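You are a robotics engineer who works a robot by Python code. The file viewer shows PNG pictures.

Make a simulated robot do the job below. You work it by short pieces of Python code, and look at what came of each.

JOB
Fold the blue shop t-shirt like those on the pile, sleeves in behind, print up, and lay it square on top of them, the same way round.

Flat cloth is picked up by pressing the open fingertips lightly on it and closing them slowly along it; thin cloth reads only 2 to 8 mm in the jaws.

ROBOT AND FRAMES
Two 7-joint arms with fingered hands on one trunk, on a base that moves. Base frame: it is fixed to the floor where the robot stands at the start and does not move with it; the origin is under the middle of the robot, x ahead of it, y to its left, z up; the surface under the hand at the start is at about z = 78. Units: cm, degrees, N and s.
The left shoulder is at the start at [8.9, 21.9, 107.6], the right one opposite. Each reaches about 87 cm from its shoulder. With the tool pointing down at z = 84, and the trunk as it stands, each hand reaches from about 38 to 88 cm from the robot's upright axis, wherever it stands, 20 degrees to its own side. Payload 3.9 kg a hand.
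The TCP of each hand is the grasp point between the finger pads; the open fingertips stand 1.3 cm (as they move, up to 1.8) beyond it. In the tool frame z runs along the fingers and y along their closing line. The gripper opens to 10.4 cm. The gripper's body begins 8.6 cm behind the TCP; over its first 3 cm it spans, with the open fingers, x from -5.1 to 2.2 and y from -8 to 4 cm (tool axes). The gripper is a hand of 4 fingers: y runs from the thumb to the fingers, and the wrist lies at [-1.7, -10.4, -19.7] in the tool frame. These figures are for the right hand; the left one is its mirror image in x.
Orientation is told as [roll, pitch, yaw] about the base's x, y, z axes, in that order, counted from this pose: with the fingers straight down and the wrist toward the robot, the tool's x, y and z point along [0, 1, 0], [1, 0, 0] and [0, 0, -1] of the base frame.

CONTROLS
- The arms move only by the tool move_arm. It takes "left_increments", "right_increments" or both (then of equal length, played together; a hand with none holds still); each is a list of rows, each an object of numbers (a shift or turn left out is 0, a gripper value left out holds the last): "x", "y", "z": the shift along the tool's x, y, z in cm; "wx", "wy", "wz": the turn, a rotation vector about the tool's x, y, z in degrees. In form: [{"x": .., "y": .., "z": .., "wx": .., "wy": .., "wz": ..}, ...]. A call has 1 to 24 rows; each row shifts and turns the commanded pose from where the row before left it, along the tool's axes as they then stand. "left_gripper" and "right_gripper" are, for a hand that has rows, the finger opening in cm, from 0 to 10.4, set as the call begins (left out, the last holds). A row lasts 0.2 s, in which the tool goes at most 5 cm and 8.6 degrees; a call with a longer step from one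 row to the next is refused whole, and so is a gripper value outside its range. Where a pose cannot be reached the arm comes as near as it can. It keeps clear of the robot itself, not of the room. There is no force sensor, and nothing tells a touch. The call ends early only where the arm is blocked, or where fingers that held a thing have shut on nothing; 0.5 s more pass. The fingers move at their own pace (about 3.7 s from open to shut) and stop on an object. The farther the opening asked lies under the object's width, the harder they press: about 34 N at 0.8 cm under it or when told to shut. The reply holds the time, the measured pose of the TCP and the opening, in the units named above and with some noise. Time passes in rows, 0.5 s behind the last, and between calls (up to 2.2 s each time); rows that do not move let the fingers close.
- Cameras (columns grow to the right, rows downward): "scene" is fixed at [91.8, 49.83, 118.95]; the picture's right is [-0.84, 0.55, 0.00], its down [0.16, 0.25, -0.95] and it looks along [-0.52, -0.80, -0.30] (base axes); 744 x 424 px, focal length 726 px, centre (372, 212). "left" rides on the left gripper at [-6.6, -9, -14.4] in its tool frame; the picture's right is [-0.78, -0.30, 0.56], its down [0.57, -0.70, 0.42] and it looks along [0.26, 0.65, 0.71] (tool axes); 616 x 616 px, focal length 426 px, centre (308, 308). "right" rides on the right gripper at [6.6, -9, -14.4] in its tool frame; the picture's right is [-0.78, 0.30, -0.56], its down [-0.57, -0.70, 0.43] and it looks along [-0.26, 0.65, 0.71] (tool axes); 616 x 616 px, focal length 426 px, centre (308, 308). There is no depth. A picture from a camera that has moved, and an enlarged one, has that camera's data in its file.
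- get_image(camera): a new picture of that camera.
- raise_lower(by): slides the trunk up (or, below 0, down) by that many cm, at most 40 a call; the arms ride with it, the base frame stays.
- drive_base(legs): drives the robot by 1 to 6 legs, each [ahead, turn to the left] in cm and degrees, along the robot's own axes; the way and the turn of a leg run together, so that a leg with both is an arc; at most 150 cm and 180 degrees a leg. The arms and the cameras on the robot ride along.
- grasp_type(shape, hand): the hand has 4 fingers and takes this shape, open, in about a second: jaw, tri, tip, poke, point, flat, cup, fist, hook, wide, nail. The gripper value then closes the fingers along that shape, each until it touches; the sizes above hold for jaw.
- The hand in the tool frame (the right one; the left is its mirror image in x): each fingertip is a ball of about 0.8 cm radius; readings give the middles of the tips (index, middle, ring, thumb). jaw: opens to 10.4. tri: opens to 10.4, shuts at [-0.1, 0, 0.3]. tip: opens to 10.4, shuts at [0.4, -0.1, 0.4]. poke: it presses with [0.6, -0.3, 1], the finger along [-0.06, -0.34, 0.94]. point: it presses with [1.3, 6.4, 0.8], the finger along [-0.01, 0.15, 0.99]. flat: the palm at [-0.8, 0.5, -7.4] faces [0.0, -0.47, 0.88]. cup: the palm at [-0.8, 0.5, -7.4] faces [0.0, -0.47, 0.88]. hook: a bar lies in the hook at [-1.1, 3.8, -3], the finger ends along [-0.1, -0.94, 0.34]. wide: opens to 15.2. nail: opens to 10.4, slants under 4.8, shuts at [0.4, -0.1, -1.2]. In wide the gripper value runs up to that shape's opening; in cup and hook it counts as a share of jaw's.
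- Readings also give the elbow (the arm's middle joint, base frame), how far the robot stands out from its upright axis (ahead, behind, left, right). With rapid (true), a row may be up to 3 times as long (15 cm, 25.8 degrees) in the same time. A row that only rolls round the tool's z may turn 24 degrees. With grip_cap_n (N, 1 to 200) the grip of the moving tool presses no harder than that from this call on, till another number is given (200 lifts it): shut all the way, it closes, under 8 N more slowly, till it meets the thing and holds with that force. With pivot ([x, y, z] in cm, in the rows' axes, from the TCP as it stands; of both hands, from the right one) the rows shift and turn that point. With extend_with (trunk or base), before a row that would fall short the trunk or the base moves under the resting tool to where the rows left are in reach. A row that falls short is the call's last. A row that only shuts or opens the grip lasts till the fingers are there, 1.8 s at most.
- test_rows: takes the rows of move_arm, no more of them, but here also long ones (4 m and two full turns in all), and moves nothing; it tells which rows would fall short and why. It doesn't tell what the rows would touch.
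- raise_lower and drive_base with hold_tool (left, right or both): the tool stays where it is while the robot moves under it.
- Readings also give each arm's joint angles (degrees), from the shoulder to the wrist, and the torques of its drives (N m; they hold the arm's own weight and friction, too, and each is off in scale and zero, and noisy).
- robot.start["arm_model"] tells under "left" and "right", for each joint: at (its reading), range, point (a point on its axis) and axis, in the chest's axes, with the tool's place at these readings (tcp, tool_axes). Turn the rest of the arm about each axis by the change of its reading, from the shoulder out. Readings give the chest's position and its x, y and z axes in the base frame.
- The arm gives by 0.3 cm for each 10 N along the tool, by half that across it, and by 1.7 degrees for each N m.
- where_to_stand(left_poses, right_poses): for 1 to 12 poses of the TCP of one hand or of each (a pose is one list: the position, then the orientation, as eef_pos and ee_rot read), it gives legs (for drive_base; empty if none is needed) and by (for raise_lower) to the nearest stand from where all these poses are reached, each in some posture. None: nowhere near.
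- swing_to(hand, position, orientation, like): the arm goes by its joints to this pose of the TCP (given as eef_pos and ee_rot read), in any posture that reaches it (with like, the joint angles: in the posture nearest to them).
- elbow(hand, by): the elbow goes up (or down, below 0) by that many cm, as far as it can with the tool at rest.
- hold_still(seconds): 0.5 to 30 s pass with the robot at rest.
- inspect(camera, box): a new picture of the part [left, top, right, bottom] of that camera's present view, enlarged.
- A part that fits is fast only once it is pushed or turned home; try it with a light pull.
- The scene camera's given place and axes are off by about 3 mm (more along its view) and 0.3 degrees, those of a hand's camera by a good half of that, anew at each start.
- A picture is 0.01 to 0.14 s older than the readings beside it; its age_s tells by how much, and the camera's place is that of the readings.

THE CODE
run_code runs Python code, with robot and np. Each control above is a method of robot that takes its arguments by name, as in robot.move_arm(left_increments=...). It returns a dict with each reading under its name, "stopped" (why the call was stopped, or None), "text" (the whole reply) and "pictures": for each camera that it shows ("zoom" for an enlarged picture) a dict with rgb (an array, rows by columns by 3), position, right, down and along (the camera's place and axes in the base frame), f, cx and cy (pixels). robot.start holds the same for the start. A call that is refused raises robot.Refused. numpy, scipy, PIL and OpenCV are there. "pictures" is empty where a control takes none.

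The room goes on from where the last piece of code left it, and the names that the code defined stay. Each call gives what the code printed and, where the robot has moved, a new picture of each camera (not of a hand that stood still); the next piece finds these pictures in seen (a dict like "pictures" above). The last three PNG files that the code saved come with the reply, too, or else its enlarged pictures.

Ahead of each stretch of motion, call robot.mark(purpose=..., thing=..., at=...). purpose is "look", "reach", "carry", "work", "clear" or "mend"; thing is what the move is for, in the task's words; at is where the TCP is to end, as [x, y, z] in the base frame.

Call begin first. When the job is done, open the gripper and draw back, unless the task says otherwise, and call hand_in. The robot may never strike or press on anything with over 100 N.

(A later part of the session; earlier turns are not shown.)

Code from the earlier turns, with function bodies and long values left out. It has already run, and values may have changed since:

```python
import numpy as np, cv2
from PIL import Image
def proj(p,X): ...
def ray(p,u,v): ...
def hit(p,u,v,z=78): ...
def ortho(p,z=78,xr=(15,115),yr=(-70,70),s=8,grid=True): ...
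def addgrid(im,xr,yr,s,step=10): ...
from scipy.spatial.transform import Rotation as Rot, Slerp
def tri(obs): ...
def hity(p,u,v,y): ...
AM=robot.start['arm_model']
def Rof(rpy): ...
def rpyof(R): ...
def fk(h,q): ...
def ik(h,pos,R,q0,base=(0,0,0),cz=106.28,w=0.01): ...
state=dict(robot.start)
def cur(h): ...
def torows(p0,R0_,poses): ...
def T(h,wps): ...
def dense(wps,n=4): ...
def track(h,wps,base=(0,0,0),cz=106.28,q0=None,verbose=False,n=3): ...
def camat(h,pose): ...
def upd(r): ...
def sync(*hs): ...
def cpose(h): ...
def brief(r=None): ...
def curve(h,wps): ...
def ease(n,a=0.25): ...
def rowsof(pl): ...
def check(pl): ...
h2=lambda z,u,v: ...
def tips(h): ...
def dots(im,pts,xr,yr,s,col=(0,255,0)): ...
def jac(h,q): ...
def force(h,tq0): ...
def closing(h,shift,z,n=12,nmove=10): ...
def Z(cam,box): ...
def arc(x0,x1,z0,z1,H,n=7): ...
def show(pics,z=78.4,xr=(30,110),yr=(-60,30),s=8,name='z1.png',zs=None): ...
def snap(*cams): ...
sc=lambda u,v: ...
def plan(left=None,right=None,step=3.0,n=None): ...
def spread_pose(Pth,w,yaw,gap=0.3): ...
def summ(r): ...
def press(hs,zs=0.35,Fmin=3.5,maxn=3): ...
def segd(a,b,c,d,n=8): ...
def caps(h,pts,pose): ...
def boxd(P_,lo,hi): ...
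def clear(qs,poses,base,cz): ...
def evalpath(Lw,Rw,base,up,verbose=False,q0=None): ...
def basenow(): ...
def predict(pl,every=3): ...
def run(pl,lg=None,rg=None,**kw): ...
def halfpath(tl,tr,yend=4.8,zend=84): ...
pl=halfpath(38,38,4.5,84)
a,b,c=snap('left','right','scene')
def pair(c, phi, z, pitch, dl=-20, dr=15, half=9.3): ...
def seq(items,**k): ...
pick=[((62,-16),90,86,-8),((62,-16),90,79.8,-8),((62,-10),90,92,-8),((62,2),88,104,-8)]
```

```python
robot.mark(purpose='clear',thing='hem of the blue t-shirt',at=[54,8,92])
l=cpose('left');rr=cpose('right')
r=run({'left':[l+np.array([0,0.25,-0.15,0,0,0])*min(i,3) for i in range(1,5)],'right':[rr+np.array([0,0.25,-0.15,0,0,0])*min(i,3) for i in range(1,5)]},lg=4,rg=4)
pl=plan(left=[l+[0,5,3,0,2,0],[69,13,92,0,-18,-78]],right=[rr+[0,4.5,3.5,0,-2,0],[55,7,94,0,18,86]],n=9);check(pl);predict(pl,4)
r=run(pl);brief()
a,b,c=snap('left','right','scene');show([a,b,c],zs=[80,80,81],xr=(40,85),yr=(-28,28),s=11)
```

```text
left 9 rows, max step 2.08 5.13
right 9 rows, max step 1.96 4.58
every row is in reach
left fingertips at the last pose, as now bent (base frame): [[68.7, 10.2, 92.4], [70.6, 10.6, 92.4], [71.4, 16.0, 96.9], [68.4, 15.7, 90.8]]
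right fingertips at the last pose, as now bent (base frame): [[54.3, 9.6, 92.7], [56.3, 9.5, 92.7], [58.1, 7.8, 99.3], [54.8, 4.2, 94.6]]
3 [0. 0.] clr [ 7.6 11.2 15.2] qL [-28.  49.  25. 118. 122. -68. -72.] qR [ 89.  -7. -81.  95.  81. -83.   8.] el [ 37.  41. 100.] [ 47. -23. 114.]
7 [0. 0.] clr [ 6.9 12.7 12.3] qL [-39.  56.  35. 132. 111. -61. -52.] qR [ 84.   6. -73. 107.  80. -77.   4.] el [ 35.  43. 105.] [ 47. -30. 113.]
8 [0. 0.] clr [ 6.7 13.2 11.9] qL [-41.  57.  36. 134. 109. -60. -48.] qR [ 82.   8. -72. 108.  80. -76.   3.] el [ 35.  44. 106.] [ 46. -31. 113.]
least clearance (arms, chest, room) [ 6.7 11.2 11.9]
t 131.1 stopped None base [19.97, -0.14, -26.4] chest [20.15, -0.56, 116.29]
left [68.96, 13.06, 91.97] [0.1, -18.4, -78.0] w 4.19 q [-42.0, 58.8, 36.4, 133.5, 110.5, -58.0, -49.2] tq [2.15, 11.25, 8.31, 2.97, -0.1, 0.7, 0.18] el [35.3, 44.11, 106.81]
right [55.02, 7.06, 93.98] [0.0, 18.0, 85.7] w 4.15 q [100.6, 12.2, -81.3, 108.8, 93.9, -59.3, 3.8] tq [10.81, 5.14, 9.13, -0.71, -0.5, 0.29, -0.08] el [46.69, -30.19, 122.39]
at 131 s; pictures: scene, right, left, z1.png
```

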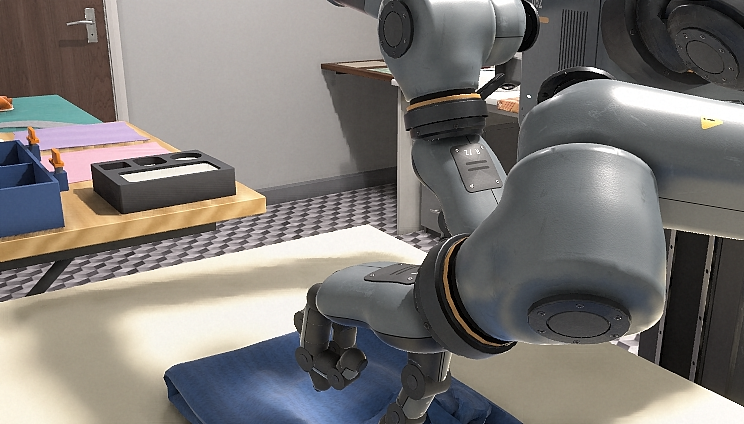

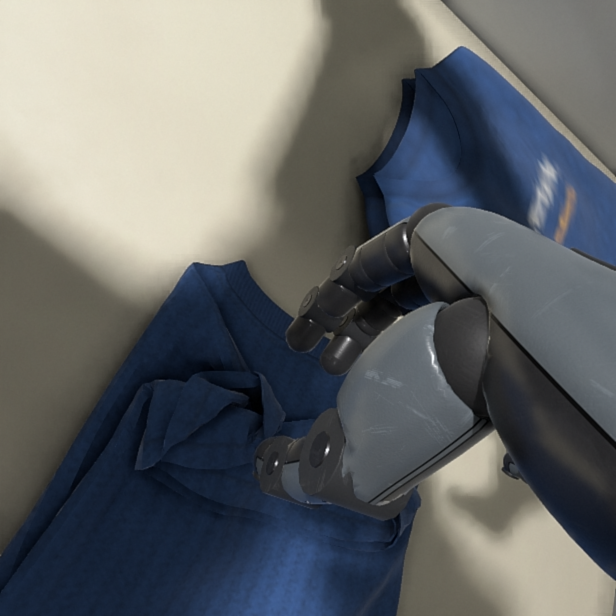

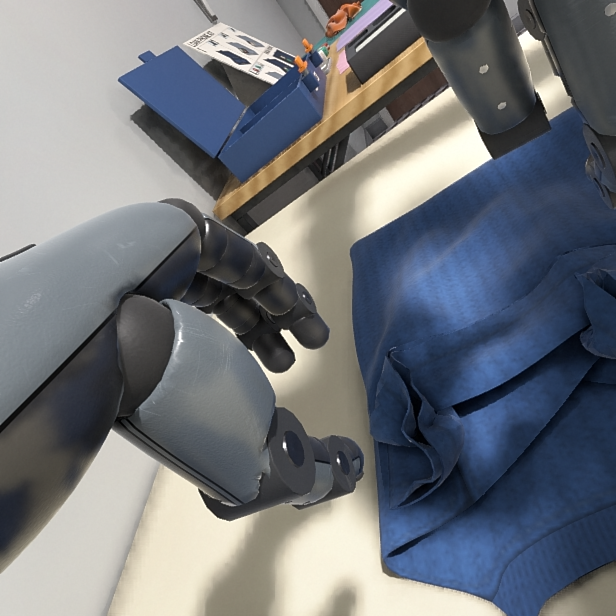

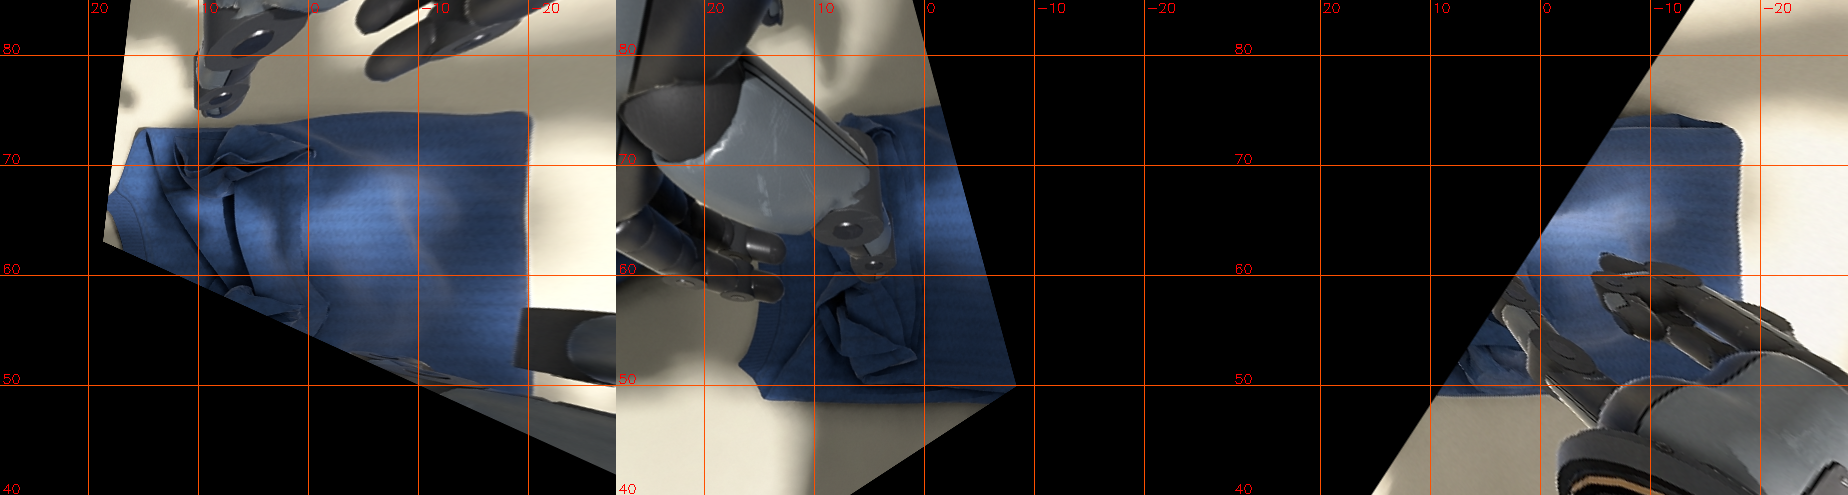

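```python
def turned(pose,ang,c,shift=(0,0)):
    p=np.array(pose,float);R=Rot.from_euler('z',ang,degrees=True).as_matrix()[:2,:2]
    p[:2]=R@(p[:2]-c)+c+np.array(shift);p[5]+=ang;return p
base,up=basenow();q0={h:state[h+'_joint angles'] for h in('left','right')}
c=np.array([65,-14.5])
for yl in (-20,-35,-50):
  for u in (10,16):
    L0=[61.5,12.3,79.8,0,0,yl];R0_=[61.5,-10.5,80.3,0,0,90]
    Lw=[cpose('left'),[66,13,90,0,-5,(yl-78)/2],np.array(L0)+[0,0,5,0,0,0]]+[turned(L0,-a,c) for a in range(0,91,15)]
    Rw=[cpose('right'),[58,-3,92,0,8,88],np.array(R0_)+[0,0,5,0,0,0]]+[turned(R0_,-a,c) for a in range(0,91,15)]
    print(yl,u,evalpath(Lw,Rw,base,u,q0=q0,verbose=(yl==-35 and u==16)))
```

```text
-20 10 [18.1  2.   6.7 13.2  6.5]
-20 16 [ 1.3  2.   6.7 13.2  4.6]
-35 10 [19.8  2.   6.7 13.2  6.2]
[ 69.  13.  92.   0. -18. -78.] [55.  7. 94. -0. 18. 86.] [0. 0.] [ 6.7 13.2 12.1] 
     [-40.  58.  26. 129. 106. -54. -55.] [ 97.   9. -88. 107.  88. -54.   4.] [ 35.  44. 112.] [ 47. -30. 126.]
[ 66.  13.  90.   0.  -5. -56.] [58 -3 92  0  8 88] [0.5 0. ] [ 9.9 21.1 10. ] 
     [-64.  80.  23. 142.  60. -23.   4.] [ 86.  29. -90. 114.  91. -46. -16.] [ 38.  46. 124.] [ 43. -40. 123.]
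[ 62.  12.  85.   0.   0. -35.] [ 62. -10.  85.   0.   0.  90.] [0.2 0. ] [15.6 15.5 10.1] 
     [-57.  80.  -5. 142.  -1. -33.  66.] [ 72.  35. -86. 103. 101. -46. -46.] [ 38.  46. 121.] [ 39. -44. 117.]
[ 62.  12.  80.   0.   0. -35.] [ 62. -10.  80.   0.   0.  90.] [0. 0.] [15.6 17.4 10.7] 
     [-46.  72. -18. 135.  -6. -32.  63.] [ 68.  31. -89.  97.  99. -43. -50.] [ 37.  45. 116.] [ 39. -42. 114.]
[ 69.  12.  80.   0.   0. -50.] [ 63. -10.  80.   0.   0.  75.] [0. 0.] [15.6 24.5 12.2] 
     [-26.  89. -29. 125.  12. -16.  55.] [ 66.  32. -90. 101.  83. -36. -25.] [ 46.  44. 121.] [ 38. -43. 114.]
[ 75.  10.  80.   0.   0. -65.] [64. -9. 80.  0.  0. 60.] [0.1 0. ] [15.6 24.5 14.7] 
     [  0.  87. -39. 117.  72. -21.  -7.] [ 59.  32. -87. 103.  61. -38.  -0.] [ 51.  41. 119.] [ 36. -43. 110.]
[ 81.   7.  80.   0.   0. -80.] [65. -9. 80.  0.  0. 45.] [0. 0.] [15.6 22.5 17.8] 
     [ 15.  72. -36.  99.  94. -43. -43.] [ 51.  30. -82. 102.  42. -43.  20.] [ 55.  37. 113.] [ 35. -42. 107.]
[ 86.   2.  80.   0.   0. -95.] [67. -9. 80.  0.  0. 30.] [0. 0.] [15.6 20.6 11. ] 
     [ 32.  57. -38.  77.  98. -60. -63.] [ 45.  26. -78. 101.  28. -50.  36.] [ 60.  29. 110.] [ 33. -40. 104.]
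[  90.   -4.   80.    0.    0. -110.] [ 68. -10.  80.   0.   0.  15.] [0.1 0. ] [15.6 18.9  4.9] 
     [ 50.  39. -41.  45.  98. -74. -85.] [ 41.  22. -76.  98.  17. -58.  50.] [ 64.  17. 110.] [ 33. -38. 102.]
[  92.  -11.   80.    0.    0. -125.] [ 69. -11.  80.   0.   0.   0.] [3.3 0. ] [13.4 17.6  4.6] 
     [  63.   24.  -40.   21.   92.  -80. -102.] [ 39.  18. -74.  95.   9. -66.  62.] [ 64.   7. 113.] [ 33. -36. 101.]
-35 16 [ 3.3  2.   6.7 13.2  4.6]
-50 10 [21.4  2.   6.7 13.2  6. ]
-50 16 [ 5.   2.   6.7 13.2  3.5]
at 131 s; pictures: none, as the robot has not moved
```

```python
def chain(stages,base,q0,verbose=False):
    q={h:np.array(q0[h],float) for h in q0};rg=np.array(AM['left']['range']);out=[]
    prev=None
    for name,up,Lw,Rw in stages:
        if prev is not None: Lw=[prev[0]]+list(Lw);Rw=[prev[1]]+list(Rw)
        w=[0,99,99,99,99];Ld=dense(Lw,2);Rd=dense(Rw,2)
        for l,r_ in zip(Ld,Rd):
            pts={};es=[]
            for h,ww in(('left',l),('right',r_)):
                q[h],e,pts[h]=ik(h,ww[:3],Rof(ww[3:]),q[h],base,106.28+up);es.append(e)
            mg=min(np.minimum(q[h]-rg[:,0],rg[:,1]-q[h]).min() for h in q)
            d=clear(pts,{'left':l,'right':r_},base,106.28+up)
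            if verbose: print(name,np.round(l[:3]),np.round(r_[:3]),np.round(es,1),np.round(d,1),q['left'].round(0),q['right'].round(0),pts['left'][3].round(0),pts['right'][3].round(0))
            w=[max(w[0],*es),min(w[1],mg),min(w[2],d[0]),min(w[3],d[1]),min(w[4],d[2])]
        out.append((name,np.round(w,1).tolist()));prev=(Lw[-1],Rw[-1])
    return out
def stages(xe=52,yc=8,upA=10,upB=32,upC=3):
    L0=np.array([61.5,12.3,79.8,0,0,5]);R0_=np.array([61.5,-10.5,80.3,0,0,90]);c=np.array([61.5,-0.7])
    sh=np.array([xe+18-61.5,yc+0.7])
    st=[('app',upA,[cpose('left'),[66,13,90,0,-5,-35],L0+[0,0,5,0,0,0]],[cpose('right'),[58,-3,92,0,8,88],R0_+[0,0,5,0,0,0]]),
        ('turn',upA,[turned(L0,-a,c,sh*a/90) for a in range(0,91,30)],[turned(R0_,-a,c,sh*a/90) for a in range(0,91,30)])]
    st.append(('off',upA,[[xe+28,yc+4,92,0,0,-60]],[[xe+10,yc-6,88,0,0,0]]))
    st.append(('pick',upB,*seq([((xe+10,yc),0,96,-8),((xe+2,yc),0,80,-8)],dl=-10,dr=10)))
    st.append(('lift',upB,*seq([((xe+12,yc),0,98,-5),((xe+20,yc+4),0,119,0),((64,39),2,120,0)],dl=-10,dr=10)))
    st.append(('lay1',upB,*seq([((61,39),3,114,0),((76,40),3,101,0)],dl=-10,dr=10)))
    st.append(('lay2',upC,*seq([((78,40),3,99,0),((90.5,40.8),3,85,-5)],dl=-10,dr=10)))
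    return st
for b in ((24,-0.8,12),(24,-0.8,18),(24,-0.8,24),(22,8,10),(24,12,5)):
    print(b,chain(stages(),b,q0))
```

```text
(24, -0.8, 12) [('app', [4.1, 2.0, 7.0, 7.3, 15.9]), ('turn', [0.1, 2.0, 7.8, -4.3, 16.1]), ('off', [0.0, 2.0, 11.8, -3.9, 18.1]), ('pick', [0.0, 16.5, 5.0, 1.6, 22.2]), ('lift', [0.0, 2.0, 4.3, 1.8, 5.1]), ('lay1', [0.0, 3.3, 4.3, 10.5, 4.3]), ('lay2', [0.2, 4.4, 4.3, 18.8, 3.3])]
(24, -0.8, 18) [('app', [6.1, 2.0, 7.0, 7.3, 17.6]), ('turn', [2.0, 2.0, 6.4, -4.9, 16.1]), ('off', [0.0, 2.0, 10.4, -4.5, 18.1]), ('pick', [0.0, 15.6, 5.0, 0.9, 23.8]), ('lift', [0.0, 2.0, 4.3, 2.0, 5.1]), ('lay1', [0.0, 3.4, 4.3, 9.0, 4.3]), ('lay2', [0.0, 7.2, 4.3, 19.3, 3.3])]
(24, -0.8, 24) [('app', [8.0, 2.0, 7.0, 7.4, 19.1]), ('turn', [3.8, 2.0, 5.5, -5.0, 16.1]), ('off', [0.0, 2.0, 9.1, -5.0, 18.1]), ('pick', [0.0, 13.5, 5.0, -0.6, 25.4]), ('lift', [0.0, 2.0, 4.3, 2.4, 5.1]), ('lay1', [0.0, 3.5, 4.3, 7.8, 4.3]), ('lay2', [0.1, 5.1, 4.3, 18.9, 3.3])]
(22, 8, 10) [('app', [4.3, 2.0, 7.0, 6.0, 13.7]), ('turn', [0.7, 2.0, 10.0, -3.5, 15.9]), ('off', [0.0, 2.0, 12.8, -3.9, 17.6]), ('pick', [0.0, 11.2, 5.0, -1.2, 18.2]), ('lift', [0.0, 2.0, 4.3, -0.2, 5.1]), ('lay1', [0.0, 4.5, 4.3, 7.0, 4.3]), ('lay2', [0.0, 2.7, 4.3, 17.9, 3.3])]
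(24, 12, 5) [('app', [5.3, 2.0, 7.0, 4.2, 11.8]), ('turn', [1.1, 2.0, 12.3, -4.1, 13.3]), ('off', [0.0, 2.0, 12.8, -4.9, 14.6]), ('pick', [0.0, 12.8, 5.0, -0.2, 14.6]), ('lift', [0.6, 2.0, 4.3, 0.4, 4.8]), ('lay1', [1.1, 2.0, 4.2, 5.6, 4.3]), ('lay2', [0.0, 2.0, 4.3, 16.3, 3.3])]
at 131 s; pictures: none, as the robot has not moved
```

```python
for b in ((20,-0.6,-12),(16,0,-10),(16,0,0),(13,1,-8),(20,-0.6,0)):
  for xe,yc in ((52,-4),(56,-4),(52,4)):
    print(b,xe,yc,chain(stages(xe,yc,upA=12,upB=22)[:4],b,q0))
```

```text
(20, -0.6, -12) 52 -4 [('app', [0.3, 2.0, 7.0, -2.4, 11.5]), ('turn', [0.0, 2.8, 5.9, -1.8, 14.3]), ('off', [0.0, 11.9, 8.5, 13.4, 14.2]), ('pick', [0.0, 5.6, 5.0, -1.4, 22.0])]
(20, -0.6, -12) 56 -4 [('app', [0.3, 2.0, 7.0, -2.4, 11.5]), ('turn', [0.0, 2.8, 5.4, -1.8, 12.1]), ('off', [0.0, 18.4, 8.0, 15.3, 14.1]), ('pick', [0.0, 10.6, 5.0, -0.0, 21.6])]
(20, -0.6, -12) 52 4 [('app', [0.3, 2.0, 7.0, -2.4, 11.5]), ('turn', [0.0, 2.8, 2.3, -1.8, 14.1]), ('off', [0.0, 13.8, 5.9, 13.5, 17.5]), ('pick', [1.5, 2.0, 5.0, -2.6, 21.1])]
(16, 0, -10) 52 -4 [('app', [0.0, 4.8, 7.0, 11.6, 12.7]), ('turn', [0.0, 11.0, 11.9, 11.6, 16.0]), ('off', [0.0, 16.4, 12.8, 17.4, 15.9]), ('pick', [0.0, 9.8, 5.0, 7.0, 23.6])]
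(16, 0, -10) 56 -4 [('app', [0.0, 4.8, 7.0, 11.6, 12.7]), ('turn', [0.1, 11.0, 9.6, 11.6, 12.1]), ('off', [0.0, 23.4, 12.8, 19.9, 14.1]), ('pick', [0.0, 15.5, 5.0, 8.5, 23.4])]
(16, 0, -10) 52 4 [('app', [0.0, 4.8, 7.0, 11.6, 12.7]), ('turn', [0.0, 11.0, 9.4, 11.6, 16.0]), ('off', [0.0, 21.0, 12.8, 16.0, 18.1]), ('pick', [0.0, 4.0, 5.0, 8.6, 20.3])]
(16, 0, 0) 52 -4 [('app', [0.0, 12.0, 7.0, 10.9, 15.4]), ('turn', [0.1, 12.4, 10.2, 10.9, 14.9]), ('off', [0.0, 8.4, 12.8, 17.3, 14.9]), ('pick', [0.0, 6.9, 5.0, 6.6, 23.4])]
(16, 0, 0) 56 -4 [('app', [0.0, 12.0, 7.0, 10.9, 15.4]), ('turn', [2.8, 16.0, 9.6, 10.9, 12.1]), ('off', [0.0, 14.9, 12.8, 20.2, 14.1]), ('pick', [0.0, 13.1, 5.0, 10.6, 22.6])]
(16, 0, 0) 52 4 [('app', [0.0, 12.0, 7.0, 10.9, 15.4]), ('turn', [0.0, 14.9, 7.6, 10.9, 15.1]), ('off', [0.0, 16.7, 11.4, 16.2, 16.9]), ('pick', [0.0, 10.6, 5.0, 8.1, 22.0])]
(13, 1, -8) 52 -4 [('app', [0.0, 11.7, 7.0, 12.8, 13.9]), ('turn', [0.1, 17.4, 10.1, 12.7, 16.1]), ('off', [0.0, 19.2, 12.8, 19.5, 17.8]), ('pick', [0.0, 16.5, 5.0, 7.8, 25.3])]
(13, 1, -8) 56 -4 [('app', [0.0, 11.7, 7.0, 12.8, 13.9]), ('turn', [2.7, 17.4, 9.5, 12.7, 12.1]), ('off', [0.0, 26.6, 12.8, 21.7, 14.1]), ('pick', [0.0, 21.2, 5.0, 11.6, 22.0])]
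(13, 1, -8) 52 4 [('app', [0.0, 11.7, 7.0, 12.8, 13.9]), ('turn', [0.0, 17.4, 7.6, 12.7, 16.1]), ('off', [0.0, 24.3, 11.6, 18.0, 18.1]), ('pick', [0.0, 10.4, 5.0, 9.2, 22.1])]
(20, -0.6, 0) 52 -4 [('app', [0.0, 4.7, 7.0, 8.7, 14.3]), ('turn', [0.0, 7.5, 12.1, 8.8, 13.0]), ('off', [0.0, 3.0, 12.8, 14.2, 13.0]), ('pick', [0.0, 2.0, 5.0, 5.2, 21.6])]
(20, -0.6, 0) 56 -4 [('app', [0.0, 4.7, 7.0, 8.7, 14.3]), ('turn', [0.1, 10.3, 10.0, 8.8, 12.1]), ('off', [0.0, 8.8, 12.8, 17.3, 13.5]), ('pick', [0.0, 7.1, 5.0, 6.8, 21.0])]
(20, -0.6, 0) 52 4 [('app', [0.0, 4.7, 7.0, 8.7, 14.3]), ('turn', [0.0, 9.8, 9.6, 8.8, 13.2]), ('off', [0.0, 12.2, 12.8, 13.3, 15.8]), ('pick', [0.0, 4.2, 5.0, 6.8, 20.2])]
at 131 s; pictures: none, as the robot has not moved
```

```python
robot.mark(purpose='reach',thing='folded blue t-shirt, to turn it',at=[55,7,94])
r=upd(robot.drive_base(legs=[[-4,26]],hold_tool='both'));sync();brief();print(basenow())
L0=np.array([61.3,12.0,79.8,0,0,3]);R0_=np.array([61.5,-10.5,80.3,0,0,90])
pl=plan(left=[[65,13,89.5,0,-5,-30],L0+[0,0,3.5,0,0,0]],right=[[58,-3,91,0,8,88],R0_+[0,0,4,0,0,0]],n=14);check(pl);predict(pl)
```

```text
t 135.5 stopped None base [16.08, 0.24, -0.3] chest [16.2, 0.37, 116.34]
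left [68.89, 13.22, 91.89] [-0.1, -17.8, -77.6] w 4.19 q [25.0, 59.0, -22.8, 114.0, 100.8, -60.1, -41.7] tq [11.46, 10.29, 9.87, 3.53, -0.12, 0.78, 0.14] el [36.19, 45.81, 103.68]
right [54.98, 7.17, 94.0] [0.0, 18.1, 86.4] w 4.15 q [94.3, 44.4, -86.1, 125.1, 89.5, -57.1, 13.6] tq [11.94, 3.73, 8.42, -0.52, -0.56, 0.35, -0.09] el [52.09, -30.91, 123.71]
((16.2, 0.37, np.float64(-0.2692881808645287)), 10.060000000000002)
left 14 rows, max step 1.65 7.28
right 14 rows, max step 1.91 1.76
every row is in reach
left fingertips at the last pose, as now bent (base frame): [[64.1, 11.3, 82.9], [64.0, 13.3, 82.9], [60.4, 15.0, 88.7], [58.4, 11.9, 83.0]]
right fingertips at the last pose, as now bent (base frame): [[60.6, -7.7, 83.9], [62.6, -7.7, 83.9], [64.5, -11.2, 89.7], [61.5, -13.4, 84.0]]
2 [0. 0.] clr [ 6.9 22.6  8.7] qL [ 21.  63. -25. 123.  85. -53. -22.] qR [ 91.  52. -86. 129.  89. -54.   9.] el [ 34.  47. 104.] [ 50. -35. 123.]
5 [0. 0.] clr [ 8.7 24.2  9.2] qL [ 15.  60. -28. 133.  52. -57.  13.] qR [ 85.  64. -87. 133.  90. -47.  -3.] el [ 32.  47. 102.] [ 47. -40. 122.]
8 [0. 0.] clr [11.6 20.6 11.5] qL [ 13.  53. -35. 137.  27. -72.  39.] qR [ 79.  72. -87. 131.  96. -42. -19.] el [32. 44. 99.] [ 44. -43. 121.]
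11 [0. 0.] clr [12.8 16.7 14.7] qL [ 11.  44. -44. 135.   7. -84.  58.] qR [ 73.  74. -87. 126. 103. -39. -35.] el [31. 41. 95.] [ 42. -45. 119.]
13 [0. 0.] clr [13.  15.4 15.9] qL [ 10.  41. -47. 133.   2. -88.  64.] qR [ 70.  74. -86. 123. 107. -38. -41.] el [30. 40. 94.] [ 42. -45. 119.]
least clearance (arms, chest, room) [ 6.7 15.4  8.5]
at 136 s; pictures: scene
```

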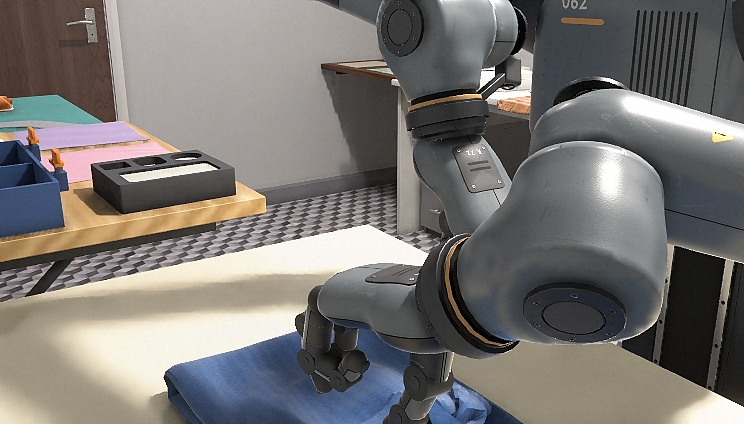

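```python
L0=np.array([61.2,12.0,79.3,0,0,3]);R0_=np.array([61.5,-9.3,79.9,0,0,90])
robot.mark(purpose='reach',thing='folded blue t-shirt, to turn it',at=R0_[:3].tolist())
pl=plan(left=[[65,13,89.5,0,-5,-30],L0+[0,0,5,0,0,-2],L0+[0,0,2.6,0,0,0]],right=[[58,-3,91,0,8,88],R0_+[0,0.3,5,0,0,0],R0_+[0,0,2.8,0,0,0]],n=15)
r=run(pl,lg=8,rg=8);brief()
a,b=snap('left','right')
A=dots(ortho(a,z=79,xr=(44,80),yr=(-24,24),s=14),tips('left')[[0,1,3]],(44,80),(-24,24),14)
B=dots(ortho(b,z=80.3,xr=(44,80),yr=(-24,24),s=14),tips('right')[[0,1,3]],(44,80),(-24,24),14)
Image.fromarray(np.clip(np.hstack([A,B])*1.3,0,255).astype(np.uint8)).save('z1.png')
```

```text
t 139.0 stopped None base [16.08, 0.24, -0.3] chest [16.19, 0.37, 116.27]
left [61.21, 12.03, 81.86] [0.1, 0.0, 3.0] w 8.0 q [11.5, 44.9, -50.3, 132.1, 2.4, -85.3, 68.1] tq [7.45, 4.05, 5.7, 6.28, -1.21, 0.4, 0.14] el [31.0, 41.09, 95.1]
right [61.39, -9.34, 82.7] [-0.1, 0.2, 90.0] w 7.84 q [70.0, 71.4, -87.9, 122.1, 102.8, -36.2, -38.6] tq [12.28, 5.23, 7.92, 1.69, -0.3, 0.52, 0.03] el [43.1, -44.4, 117.82]
at 139 s; pictures: scene, right, left, z1.png
```

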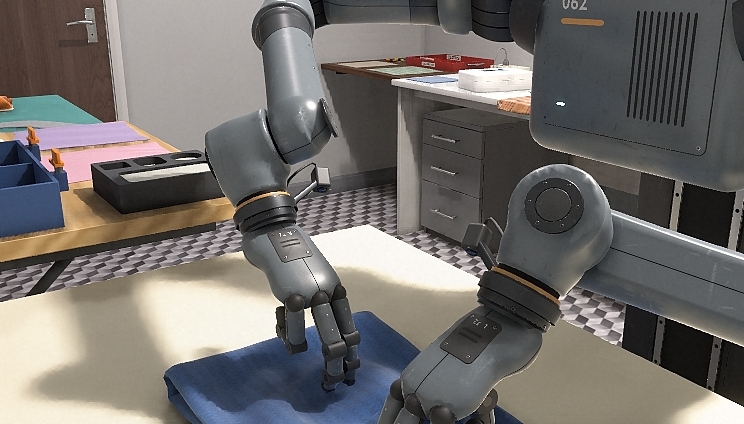

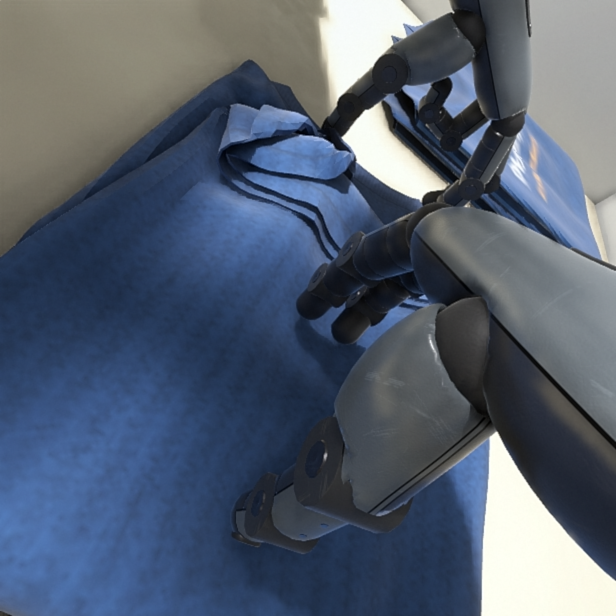

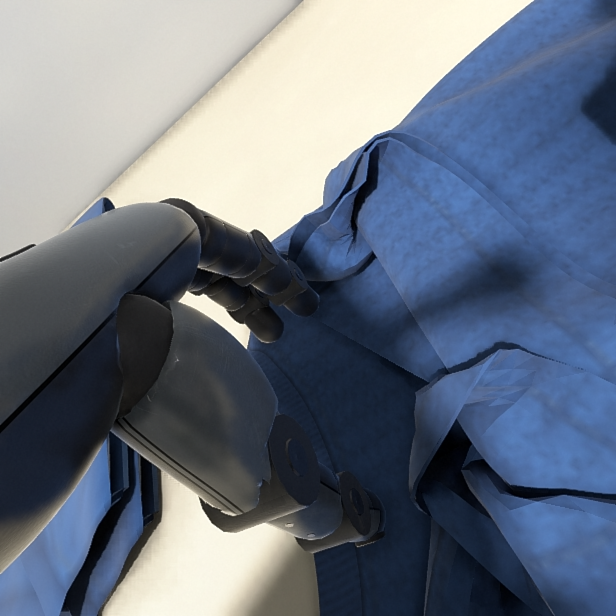

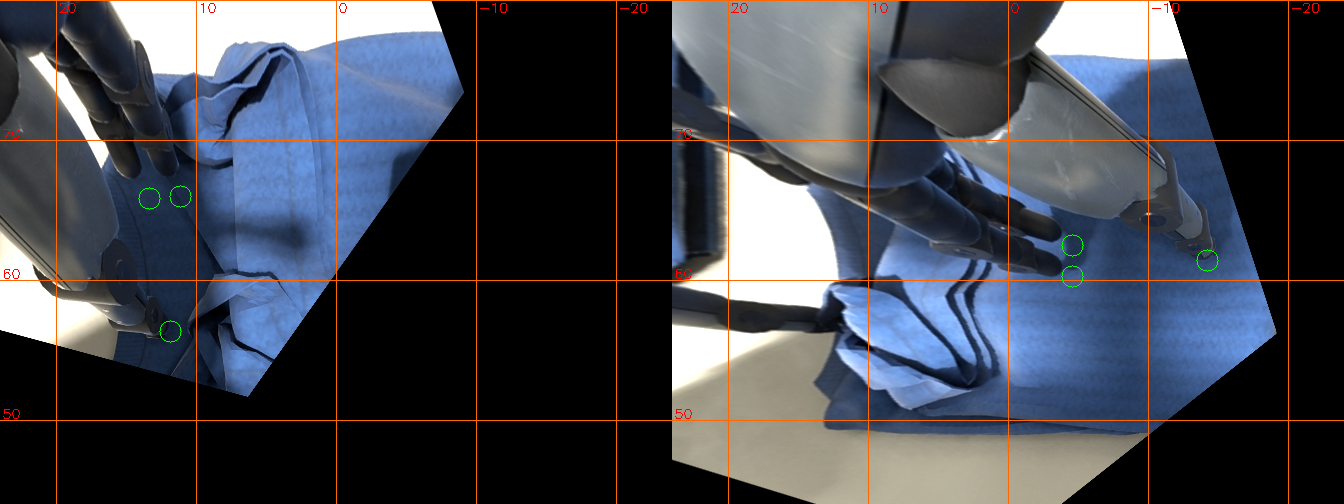

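```python
tq0={h:state[h+'_joint torques'] for h in('left','right')}
L0[2]=79.1;R0_[2]=79.9;L0[1]=12.3
r=run(plan(left=[L0],right=[R0_],n=4));press(['left','right'],Fmin=4)
L0=cpose('left');R0_=cpose('right');c=np.array([61.5,-0.7]);sh=np.array([71-61.5,4.2])
angs=ease(22)*90
pl={'left':[turned(L0,-a,c,sh*a/90) for a in angs],'right':[turned(R0_,-a,c,sh*a/90) for a in angs]}
check(pl);predict(pl,4)
print(tips('left').round(1),tips('right').round(1))
```

```text
left cmd z 79.1 [61.19, 12.23, 79.45] F [ 2.3 -1.6  3.6]
right cmd z 79.9 [61.48, -9.32, 80.18] F [ 1.  -0.1  5.8]
left cmd z 78.75 [61.27, 12.21, 79.37] F [-1.8  2.4 12.4]
right cmd z 79.9 [61.46, -9.32, 80.21] F [ 0.1 -2.1  7.5]
left 22 rows, max step 1.61 5.03
right 22 rows, max step 0.99 5.03
every row is in reach
left fingertips at the last pose, as now bent (base frame): [[83.2, -0.9, 78.3], [85.4, -0.8, 78.3], [87.0, 4.7, 84.1], [83.8, 8.8, 78.4]]
right fingertips at the last pose, as now bent (base frame): [[67.1, 4.6, 79.5], [67.2, 2.4, 79.5], [61.7, 0.5, 85.3], [57.5, 3.5, 79.6]]
3 [0. 0.] clr [12.3 19.1 13.6] qL [ 14.  48. -50. 124.  10. -71.  59.] qR [ 66.  70. -92. 124.  83. -28. -16.] el [32. 42. 97.] [ 43. -45. 116.]
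7 [0. 0.] clr [12.3 24.1 13.4] qL [ 26.  50. -50. 113.  30. -56.  36.] qR [ 51.  69. -83. 129.  44. -35.  26.] el [37. 42. 99.] [ 40. -45. 111.]
11 [0. 0.] clr [12.3 21.4 15.9] qL [ 39.  47. -53.  98.  56. -49.   5.] qR [ 41.  60. -77. 129.  22. -52.  54.] el [ 42.  40. 102.] [ 40. -44. 106.]
15 [0. 0.] clr [12.3 19.1 15.4] qL [ 51.  36. -52.  76.  80. -54. -32.] qR [ 39.  46. -76. 125.  12. -72.  73.] el [ 48.  34. 103.] [ 42. -39. 101.]
19 [0. 0.] clr [11.1 18.5 15.6] qL [ 61.  22. -50.  49.  91. -64. -60.] qR [ 40.  33. -76. 117.   9. -86.  85.] el [ 51.  26. 106.] [ 43. -33.  98.]
21 [0. 0.] clr [ 8.8 18.5 14.9] qL [ 65.  17. -49.  39.  93. -67. -68.] qR [ 41.  30. -75. 115.   9. -89.  88.] el [ 52.  23. 107.] [ 43. -32.  98.]
least clearance (arms, chest, room) [ 8.8 16.4 13.2]
[[66.1 11.3 79.1]
 [66.  13.6 79. ]
 [60.3 15.1 84.7]
 [56.4 12.  79. ]] [[ 60.3  -4.6  79.9]
 [ 62.6  -4.5  79.9]
 [ 64.4 -10.1  85.7]
 [ 61.4 -14.2  79.9]]
at 141 s; pictures: scene, right, left
```

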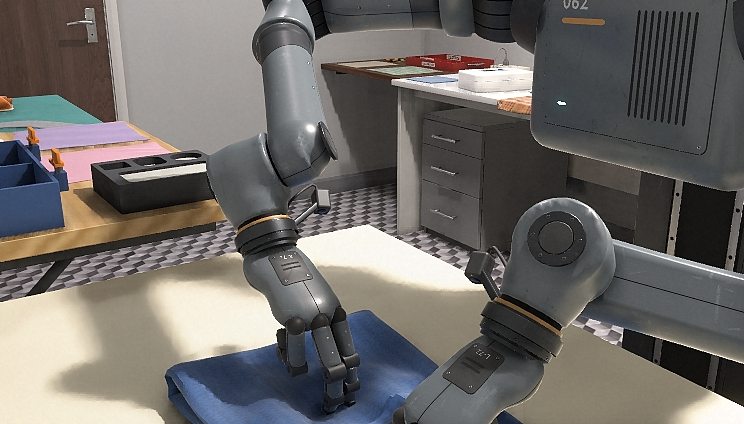

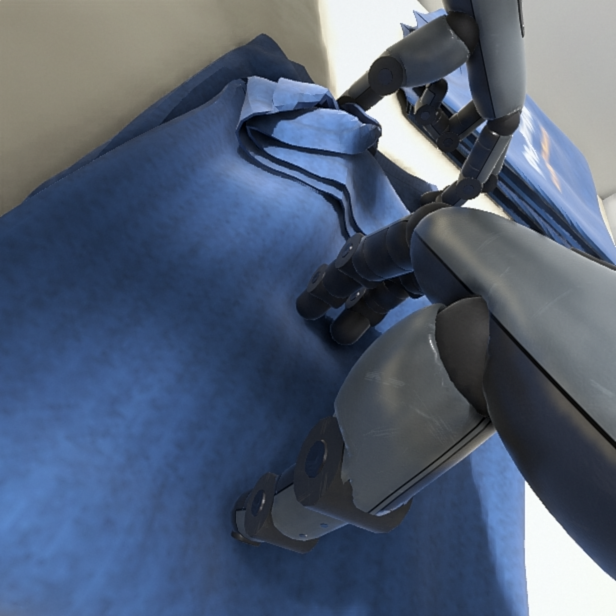

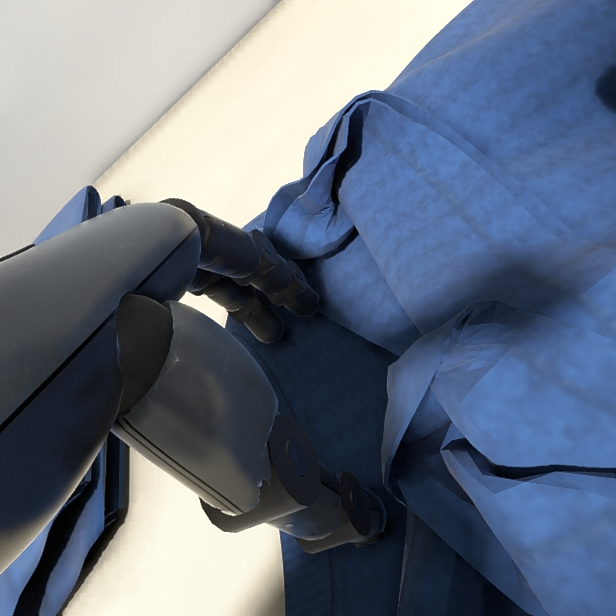

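```python
L0[2]=78.95
robot.mark(purpose='work',thing='turn the folded blue t-shirt so that its fold faces the robot',at=turned(R0_,-90,c,sh)[:3].tolist())
angs=ease(9)*35
r=run({'left':[turned(L0,-a,c,sh*a/90) for a in angs],'right':[turned(R0_,-a,c,sh*a/90) for a in angs]});brief()
```

```text
t 143.3 stopped None base [16.08, 0.24, -0.3] chest [16.03, 0.35, 116.37]
left [72.38, 11.67, 79.45] [0.0, -1.2, -32.1] w 8.06 q [28.5, 50.8, -50.4, 111.1, 35.8, -52.9, 29.8] tq [9.22, 6.85, 5.91, 2.34, -0.46, -0.17, 0.04] el [38.2, 42.29, 100.31]
right [60.18, -6.11, 80.14] [-0.2, -0.5, 55.1] w 7.97 q [50.3, 68.2, -84.3, 129.5, 35.4, -36.3, 36.8] tq [8.36, 4.26, 5.53, 3.37, -0.41, 0.26, -0.05] el [40.51, -45.29, 110.91]
at 144 s; pictures: scene, right, left
```

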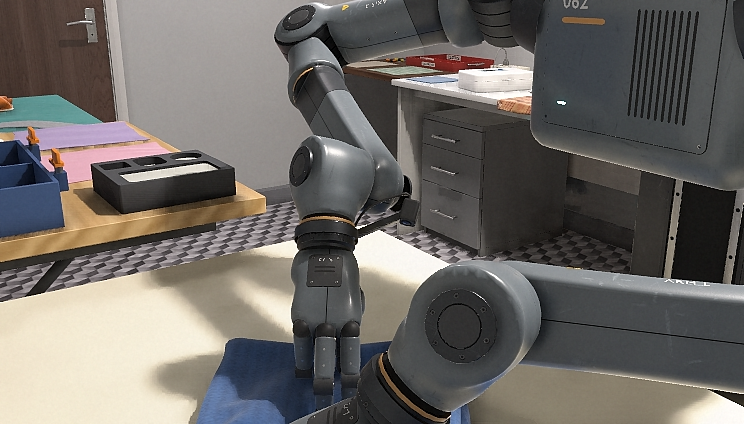

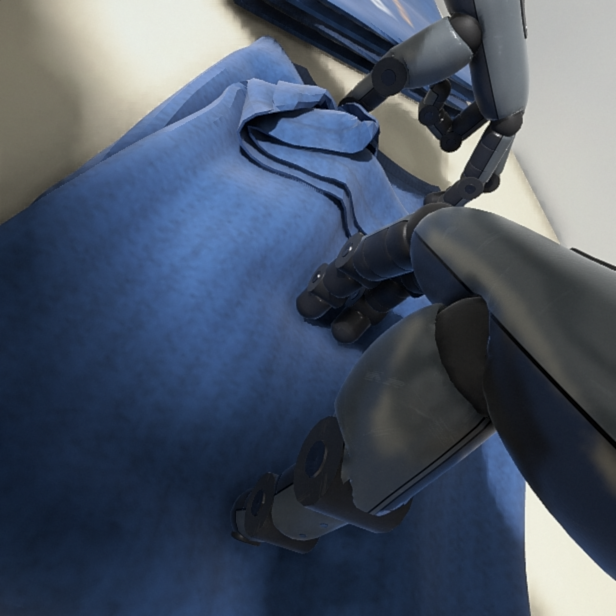

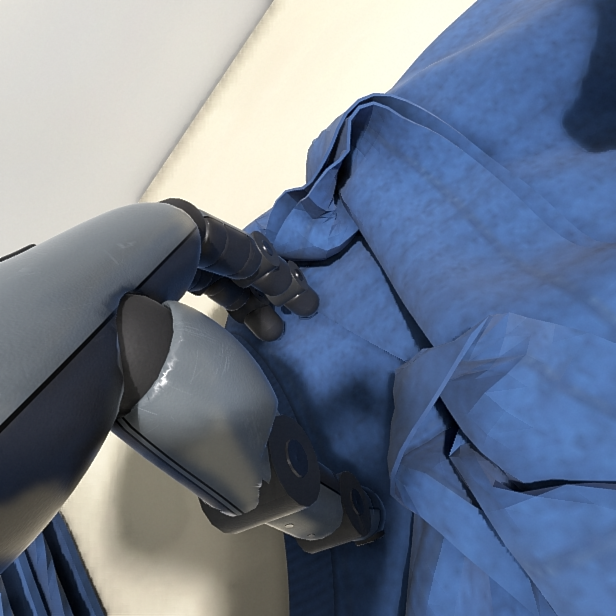

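```python
angs=35+ease(14)*54
r=run({'left':[turned(L0,-a,c,sh*a/90) for a in angs],'right':[turned(R0_,-a,c,sh*a/90) for a in angs]});brief()
robot.mark(purpose='clear',thing='folded blue t-shirt',at=[62,0,87])
l=cpose('left');rr=cpose('right')
pl=plan(left=[l+[0,0,4,0,0,0],[79,10,90,0,0,-60]],right=[rr+[0,0,3.5,0,0,0],[61.5,-1,87,0,-3,4]],n=8);check(pl)
r=run(pl);brief()
a,b,c_=snap('left','right','scene');show([a,b,c_],zs=[80,80,80.6],xr=(45,95),yr=(-20,28),s=12)
```

```text
t 149.5 stopped None base [16.08, 0.24, -0.3] chest [16.03, 0.39, 116.33]
left [83.82, 3.95, 79.46] [0.1, -0.5, -86.1] w 4.03 q [63.8, 20.7, -51.2, 44.5, 94.1, -65.9, -64.4] tq [14.9, 4.36, 4.26, 2.62, -0.43, 0.48, -0.07] el [52.0, 24.88, 106.6]
right [62.21, 3.29, 80.04] [0.0, -0.6, 1.3] w 7.9 q [42.6, 32.6, -77.7, 116.5, 9.7, -87.8, 89.2] tq [9.46, -0.62, 5.16, 4.89, -0.51, 0.19, -0.03] el [44.28, -32.71, 98.49]
left 8 rows, max step 2.34 6.74
right 8 rows, max step 1.57 1.26
every row is in reach
left fingertips at the last pose, as now bent (base frame): [[79.4, 7.4, 89.7], [81.2, 8.3, 89.7], [81.3, 12.0, 95.5], [77.5, 12.5, 89.8]]
right fingertips at the last pose, as now bent (base frame): [[66.2, 0.4, 86.9], [66.3, -1.8, 86.9], [60.7, -4.1, 92.4], [56.6, -1.3, 86.4]]
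t 152.4 stopped None base [16.08, 0.24, -0.3] chest [16.22, 0.37, 116.38]
left [78.97, 10.01, 90.02] [0.0, -0.1, -59.9] w 7.75 q [53.2, 51.9, -50.6, 96.9, 80.0, -58.2, -11.9] tq [15.59, 7.62, 10.61, 2.34, -0.54, 0.63, 0.07] el [46.31, 40.19, 108.51]
right [61.46, -1.09, 87.01] [0.0, -2.9, 3.9] w 8.03 q [42.0, 43.0, -71.2, 131.5, 12.7, -91.5, 84.2] tq [10.24, 0.91, 6.4, 4.71, -0.91, 0.09, -0.03] el [43.3, -37.3, 101.09]
at 152 s; pictures: scene, right, left, z1.png
```

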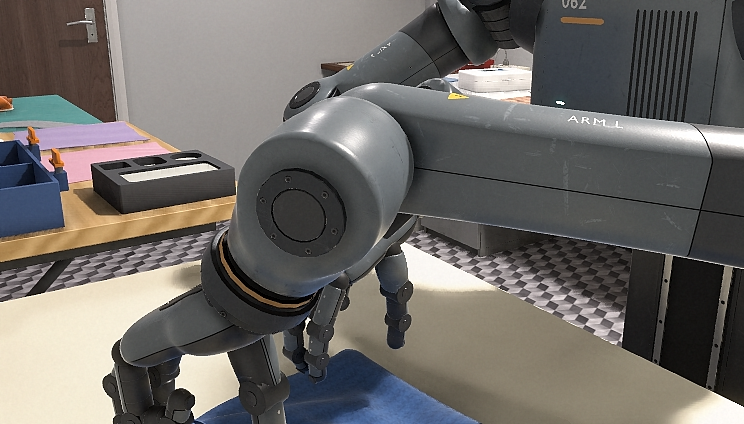

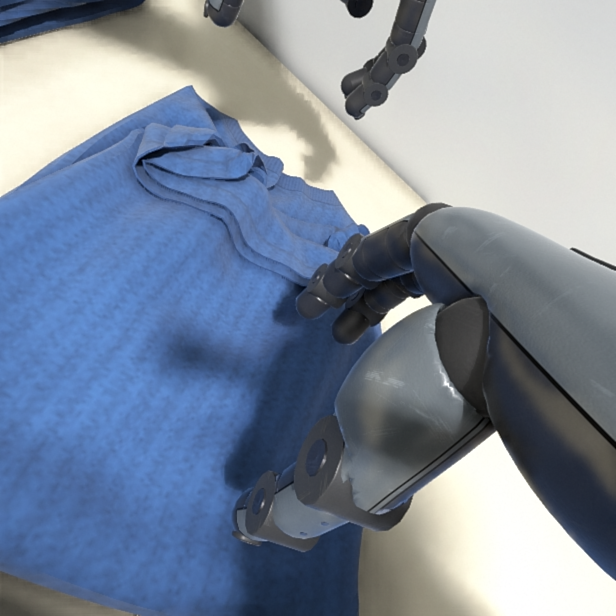

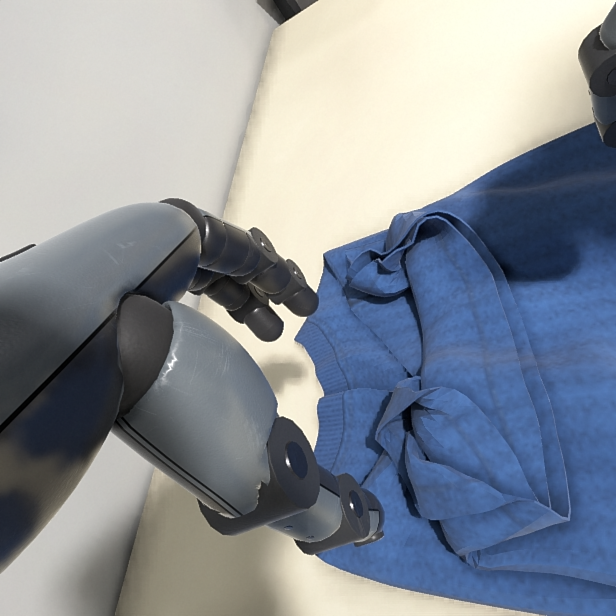

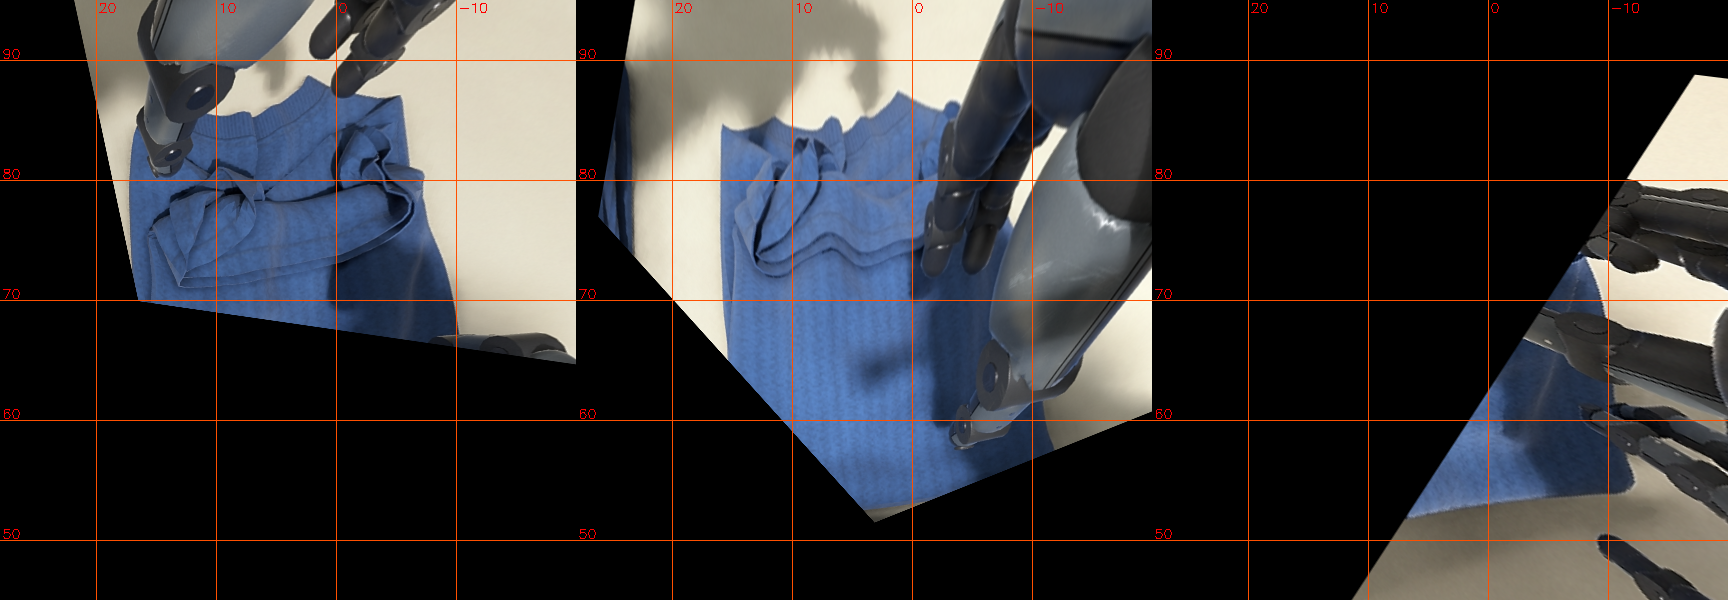

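```python
L11=seen['left'];R11=seen['right']
a=Z('left',[280,190,600,510]);b=Z('right',[120,70,380,330])
Image.fromarray(np.clip(np.hstack([a['rgb'],b['rgb']])*1.15,0,255).astype(np.uint8)).save('z1.png')
```

```text
at 152 s; pictures: z1.png
```

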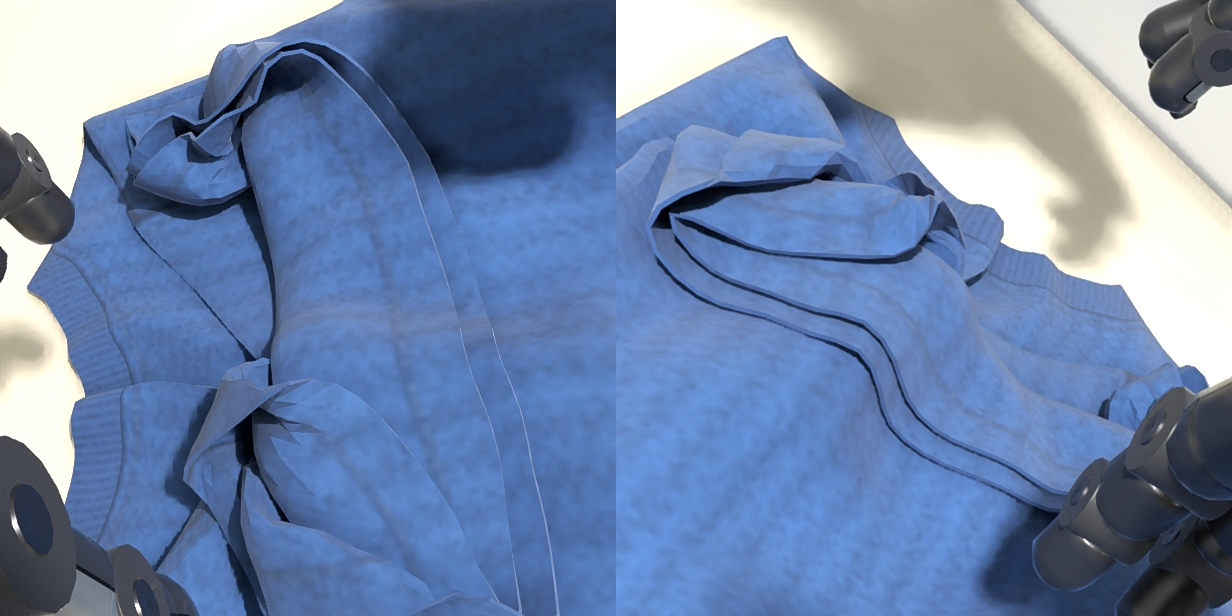

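```python
q0={h:state[h+'_joint angles'] for h in('left','right')};b1,_=basenow()
def chain2(stages,q0,verbose=True):
    q={h:np.array(q0[h],float) for h in q0};rg=np.array(AM['left']['range']);prev=None
    for name,base,up,Lw,Rw,cont in stages:
        if cont and prev is not None: Lw=[prev[0]]+list(Lw);Rw=[prev[1]]+list(Rw)
        Ld=dense(Lw,3);Rd=dense(Rw,3)
        for i,(l,r_) in enumerate(zip(Ld,Rd)):
            pts={};es=[]
            for h,ww in(('left',l),('right',r_)):
                q[h],e,pts[h]=ik(h,ww[:3],Rof(ww[3:]),q[h],base,106.28+up);es.append(e)
            d=clear(pts,{'left':l,'right':r_},base,106.28+up)
            if i%3==2: print(name,np.round(l[:3]),np.round(r_[:3]),np.round(es,1),np.round(d,1),q['left'].round(0),q['right'].round(0),pts['left'][3].round(0),pts['right'][3].round(0))
        prev=(Lw[-1],Rw[-1])
K=dict(dl=-8,dr=5,half=9.7);b2=(24.5,1.5,16)
for U in (28,):
    a1=seq([((56,2),7,88,-8),((54.3,2.2),7,80,-8)],**K)
    st=[('app',b1,U,[cpose('left')]+a1[0],[cpose('right')]+a1[1],False),
        ('lift',b1,U,*seq([((59,3),7,92,-5),((67,5),5,107,0),((68,10),2,120,0)],**K),True),
        ('carry',b2,U,*seq([((71,24.5),18,120,0),((66,33),10,120,0),((61,39),3,119,0)],**K),False),
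        ('lay1',b2,U,*seq([((62,39),3,113,0),((76,40),3,100,0)],**K),True),
        ('lay2',b2,4,*seq([((78,40),3,98,0),((90,40.8),3,85,0)],**K),True)]
    chain2(st,q0)
```

```text
app [55. 12. 88.] [57. -8. 88.] [0. 0.] [ 4.4  8.1 22.9] [-23.  25. -44. 118. -33. -53.  55.] [ 26.  55. -87. 118. -20. -60.  95.] [ 13.  33. 109.] [ 35. -43. 118.]
app [53. 12. 80.] [55. -7. 80.] [0. 0.] [ 4.4 10.7 24.3] [-24.  23. -43. 103. -43. -41.  66.] [ 22.  47. -89. 103. -29. -54. 102.] [ 13.  31. 109.] [ 34. -41. 114.]
lift [58. 13. 92.] [60. -7. 92.] [0. 0.] [ 4.2  9.2 22.1] [-16.  26. -41. 124. -21. -64.  48.] [ 34.  55. -84. 122.  -6. -63.  88.] [ 17.  34. 108.] [ 38. -43. 120.]
lift [ 66.  15. 107.] [ 68.  -5. 107.] [0. 0.] [ 3.9 14.8 23. ] [  9.  24. -27. 130.   6. -94.  35.] [ 53.  55. -70. 127.  31. -76.  77.] [ 31.  33. 108.] [ 45. -41. 126.]
lift [ 68.  20. 120.] [ 68.   0. 120.] [0. 0.] [ 3.9 19.3 22.6] [  25.   25.  -10.  133.   24. -113.   28.] [ 68.  47. -60. 126.  48. -93.  79.] [ 39.  33. 112.] [ 50. -36. 131.]
carry [ 64.  43. 120.] [ 68.  23. 120.] [0. 0.] [ 3.9 19.8 12.6] [  18.   28.    9.  134.   38. -112.   10.] [  76.   28.  -66.  120.   47. -106.   97.] [ 33.  41. 111.] [ 68. -14. 131.]
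carry [ 60.  49. 119.] [ 62.  29. 119.] [0. 0.] [ 3.9 19.8  5.2] [  14.   29.   22.  131.   49. -112.   -5.] [  82.   12.  -69.  110.   48. -113.  110.] [ 31.  42. 111.] [ 65.  -5. 131.]
lay1 [ 61.  49. 113.] [ 63.  29. 113.] [0. 0.] [ 3.9 18.5  5.2] [   7.   26.   18.  128.   43. -103.  -10.] [  78.   13.  -76.  108.   43. -107.  111.] [ 28.  39. 109.] [ 65.  -6. 129.]
lay1 [ 75.  50. 100.] [ 77.  30. 100.] [0. 0.] [ 3.9 18.   4.2] [ 19.  22.   3.  94.  33. -77. -16.] [ 72.  13. -87.  81.  36. -79. 101.] [ 35.  38. 110.] [ 65.  -7. 126.]
lay2 [77. 50. 98.] [79. 30. 98.] [0. 0.] [ 3.9 24.2  4.2] [  41.   30.    7.   97.   39. -101.   -6.] [ 88.  19. -69.  87.  51. -95.  89.] [43. 43. 94.] [ 67.  -7. 112.]
lay2 [89. 50. 85.] [91. 31. 85.] [0. 0.] [ 3.9 24.   3.4] [ 51.  25.  -4.  58.  36. -73. -16.] [ 83.   8. -79.  52.  48. -69.  78.] [48. 39. 97.] [ 64.  -3. 107.]
at 152 s; pictures: none, as the robot has not moved
```

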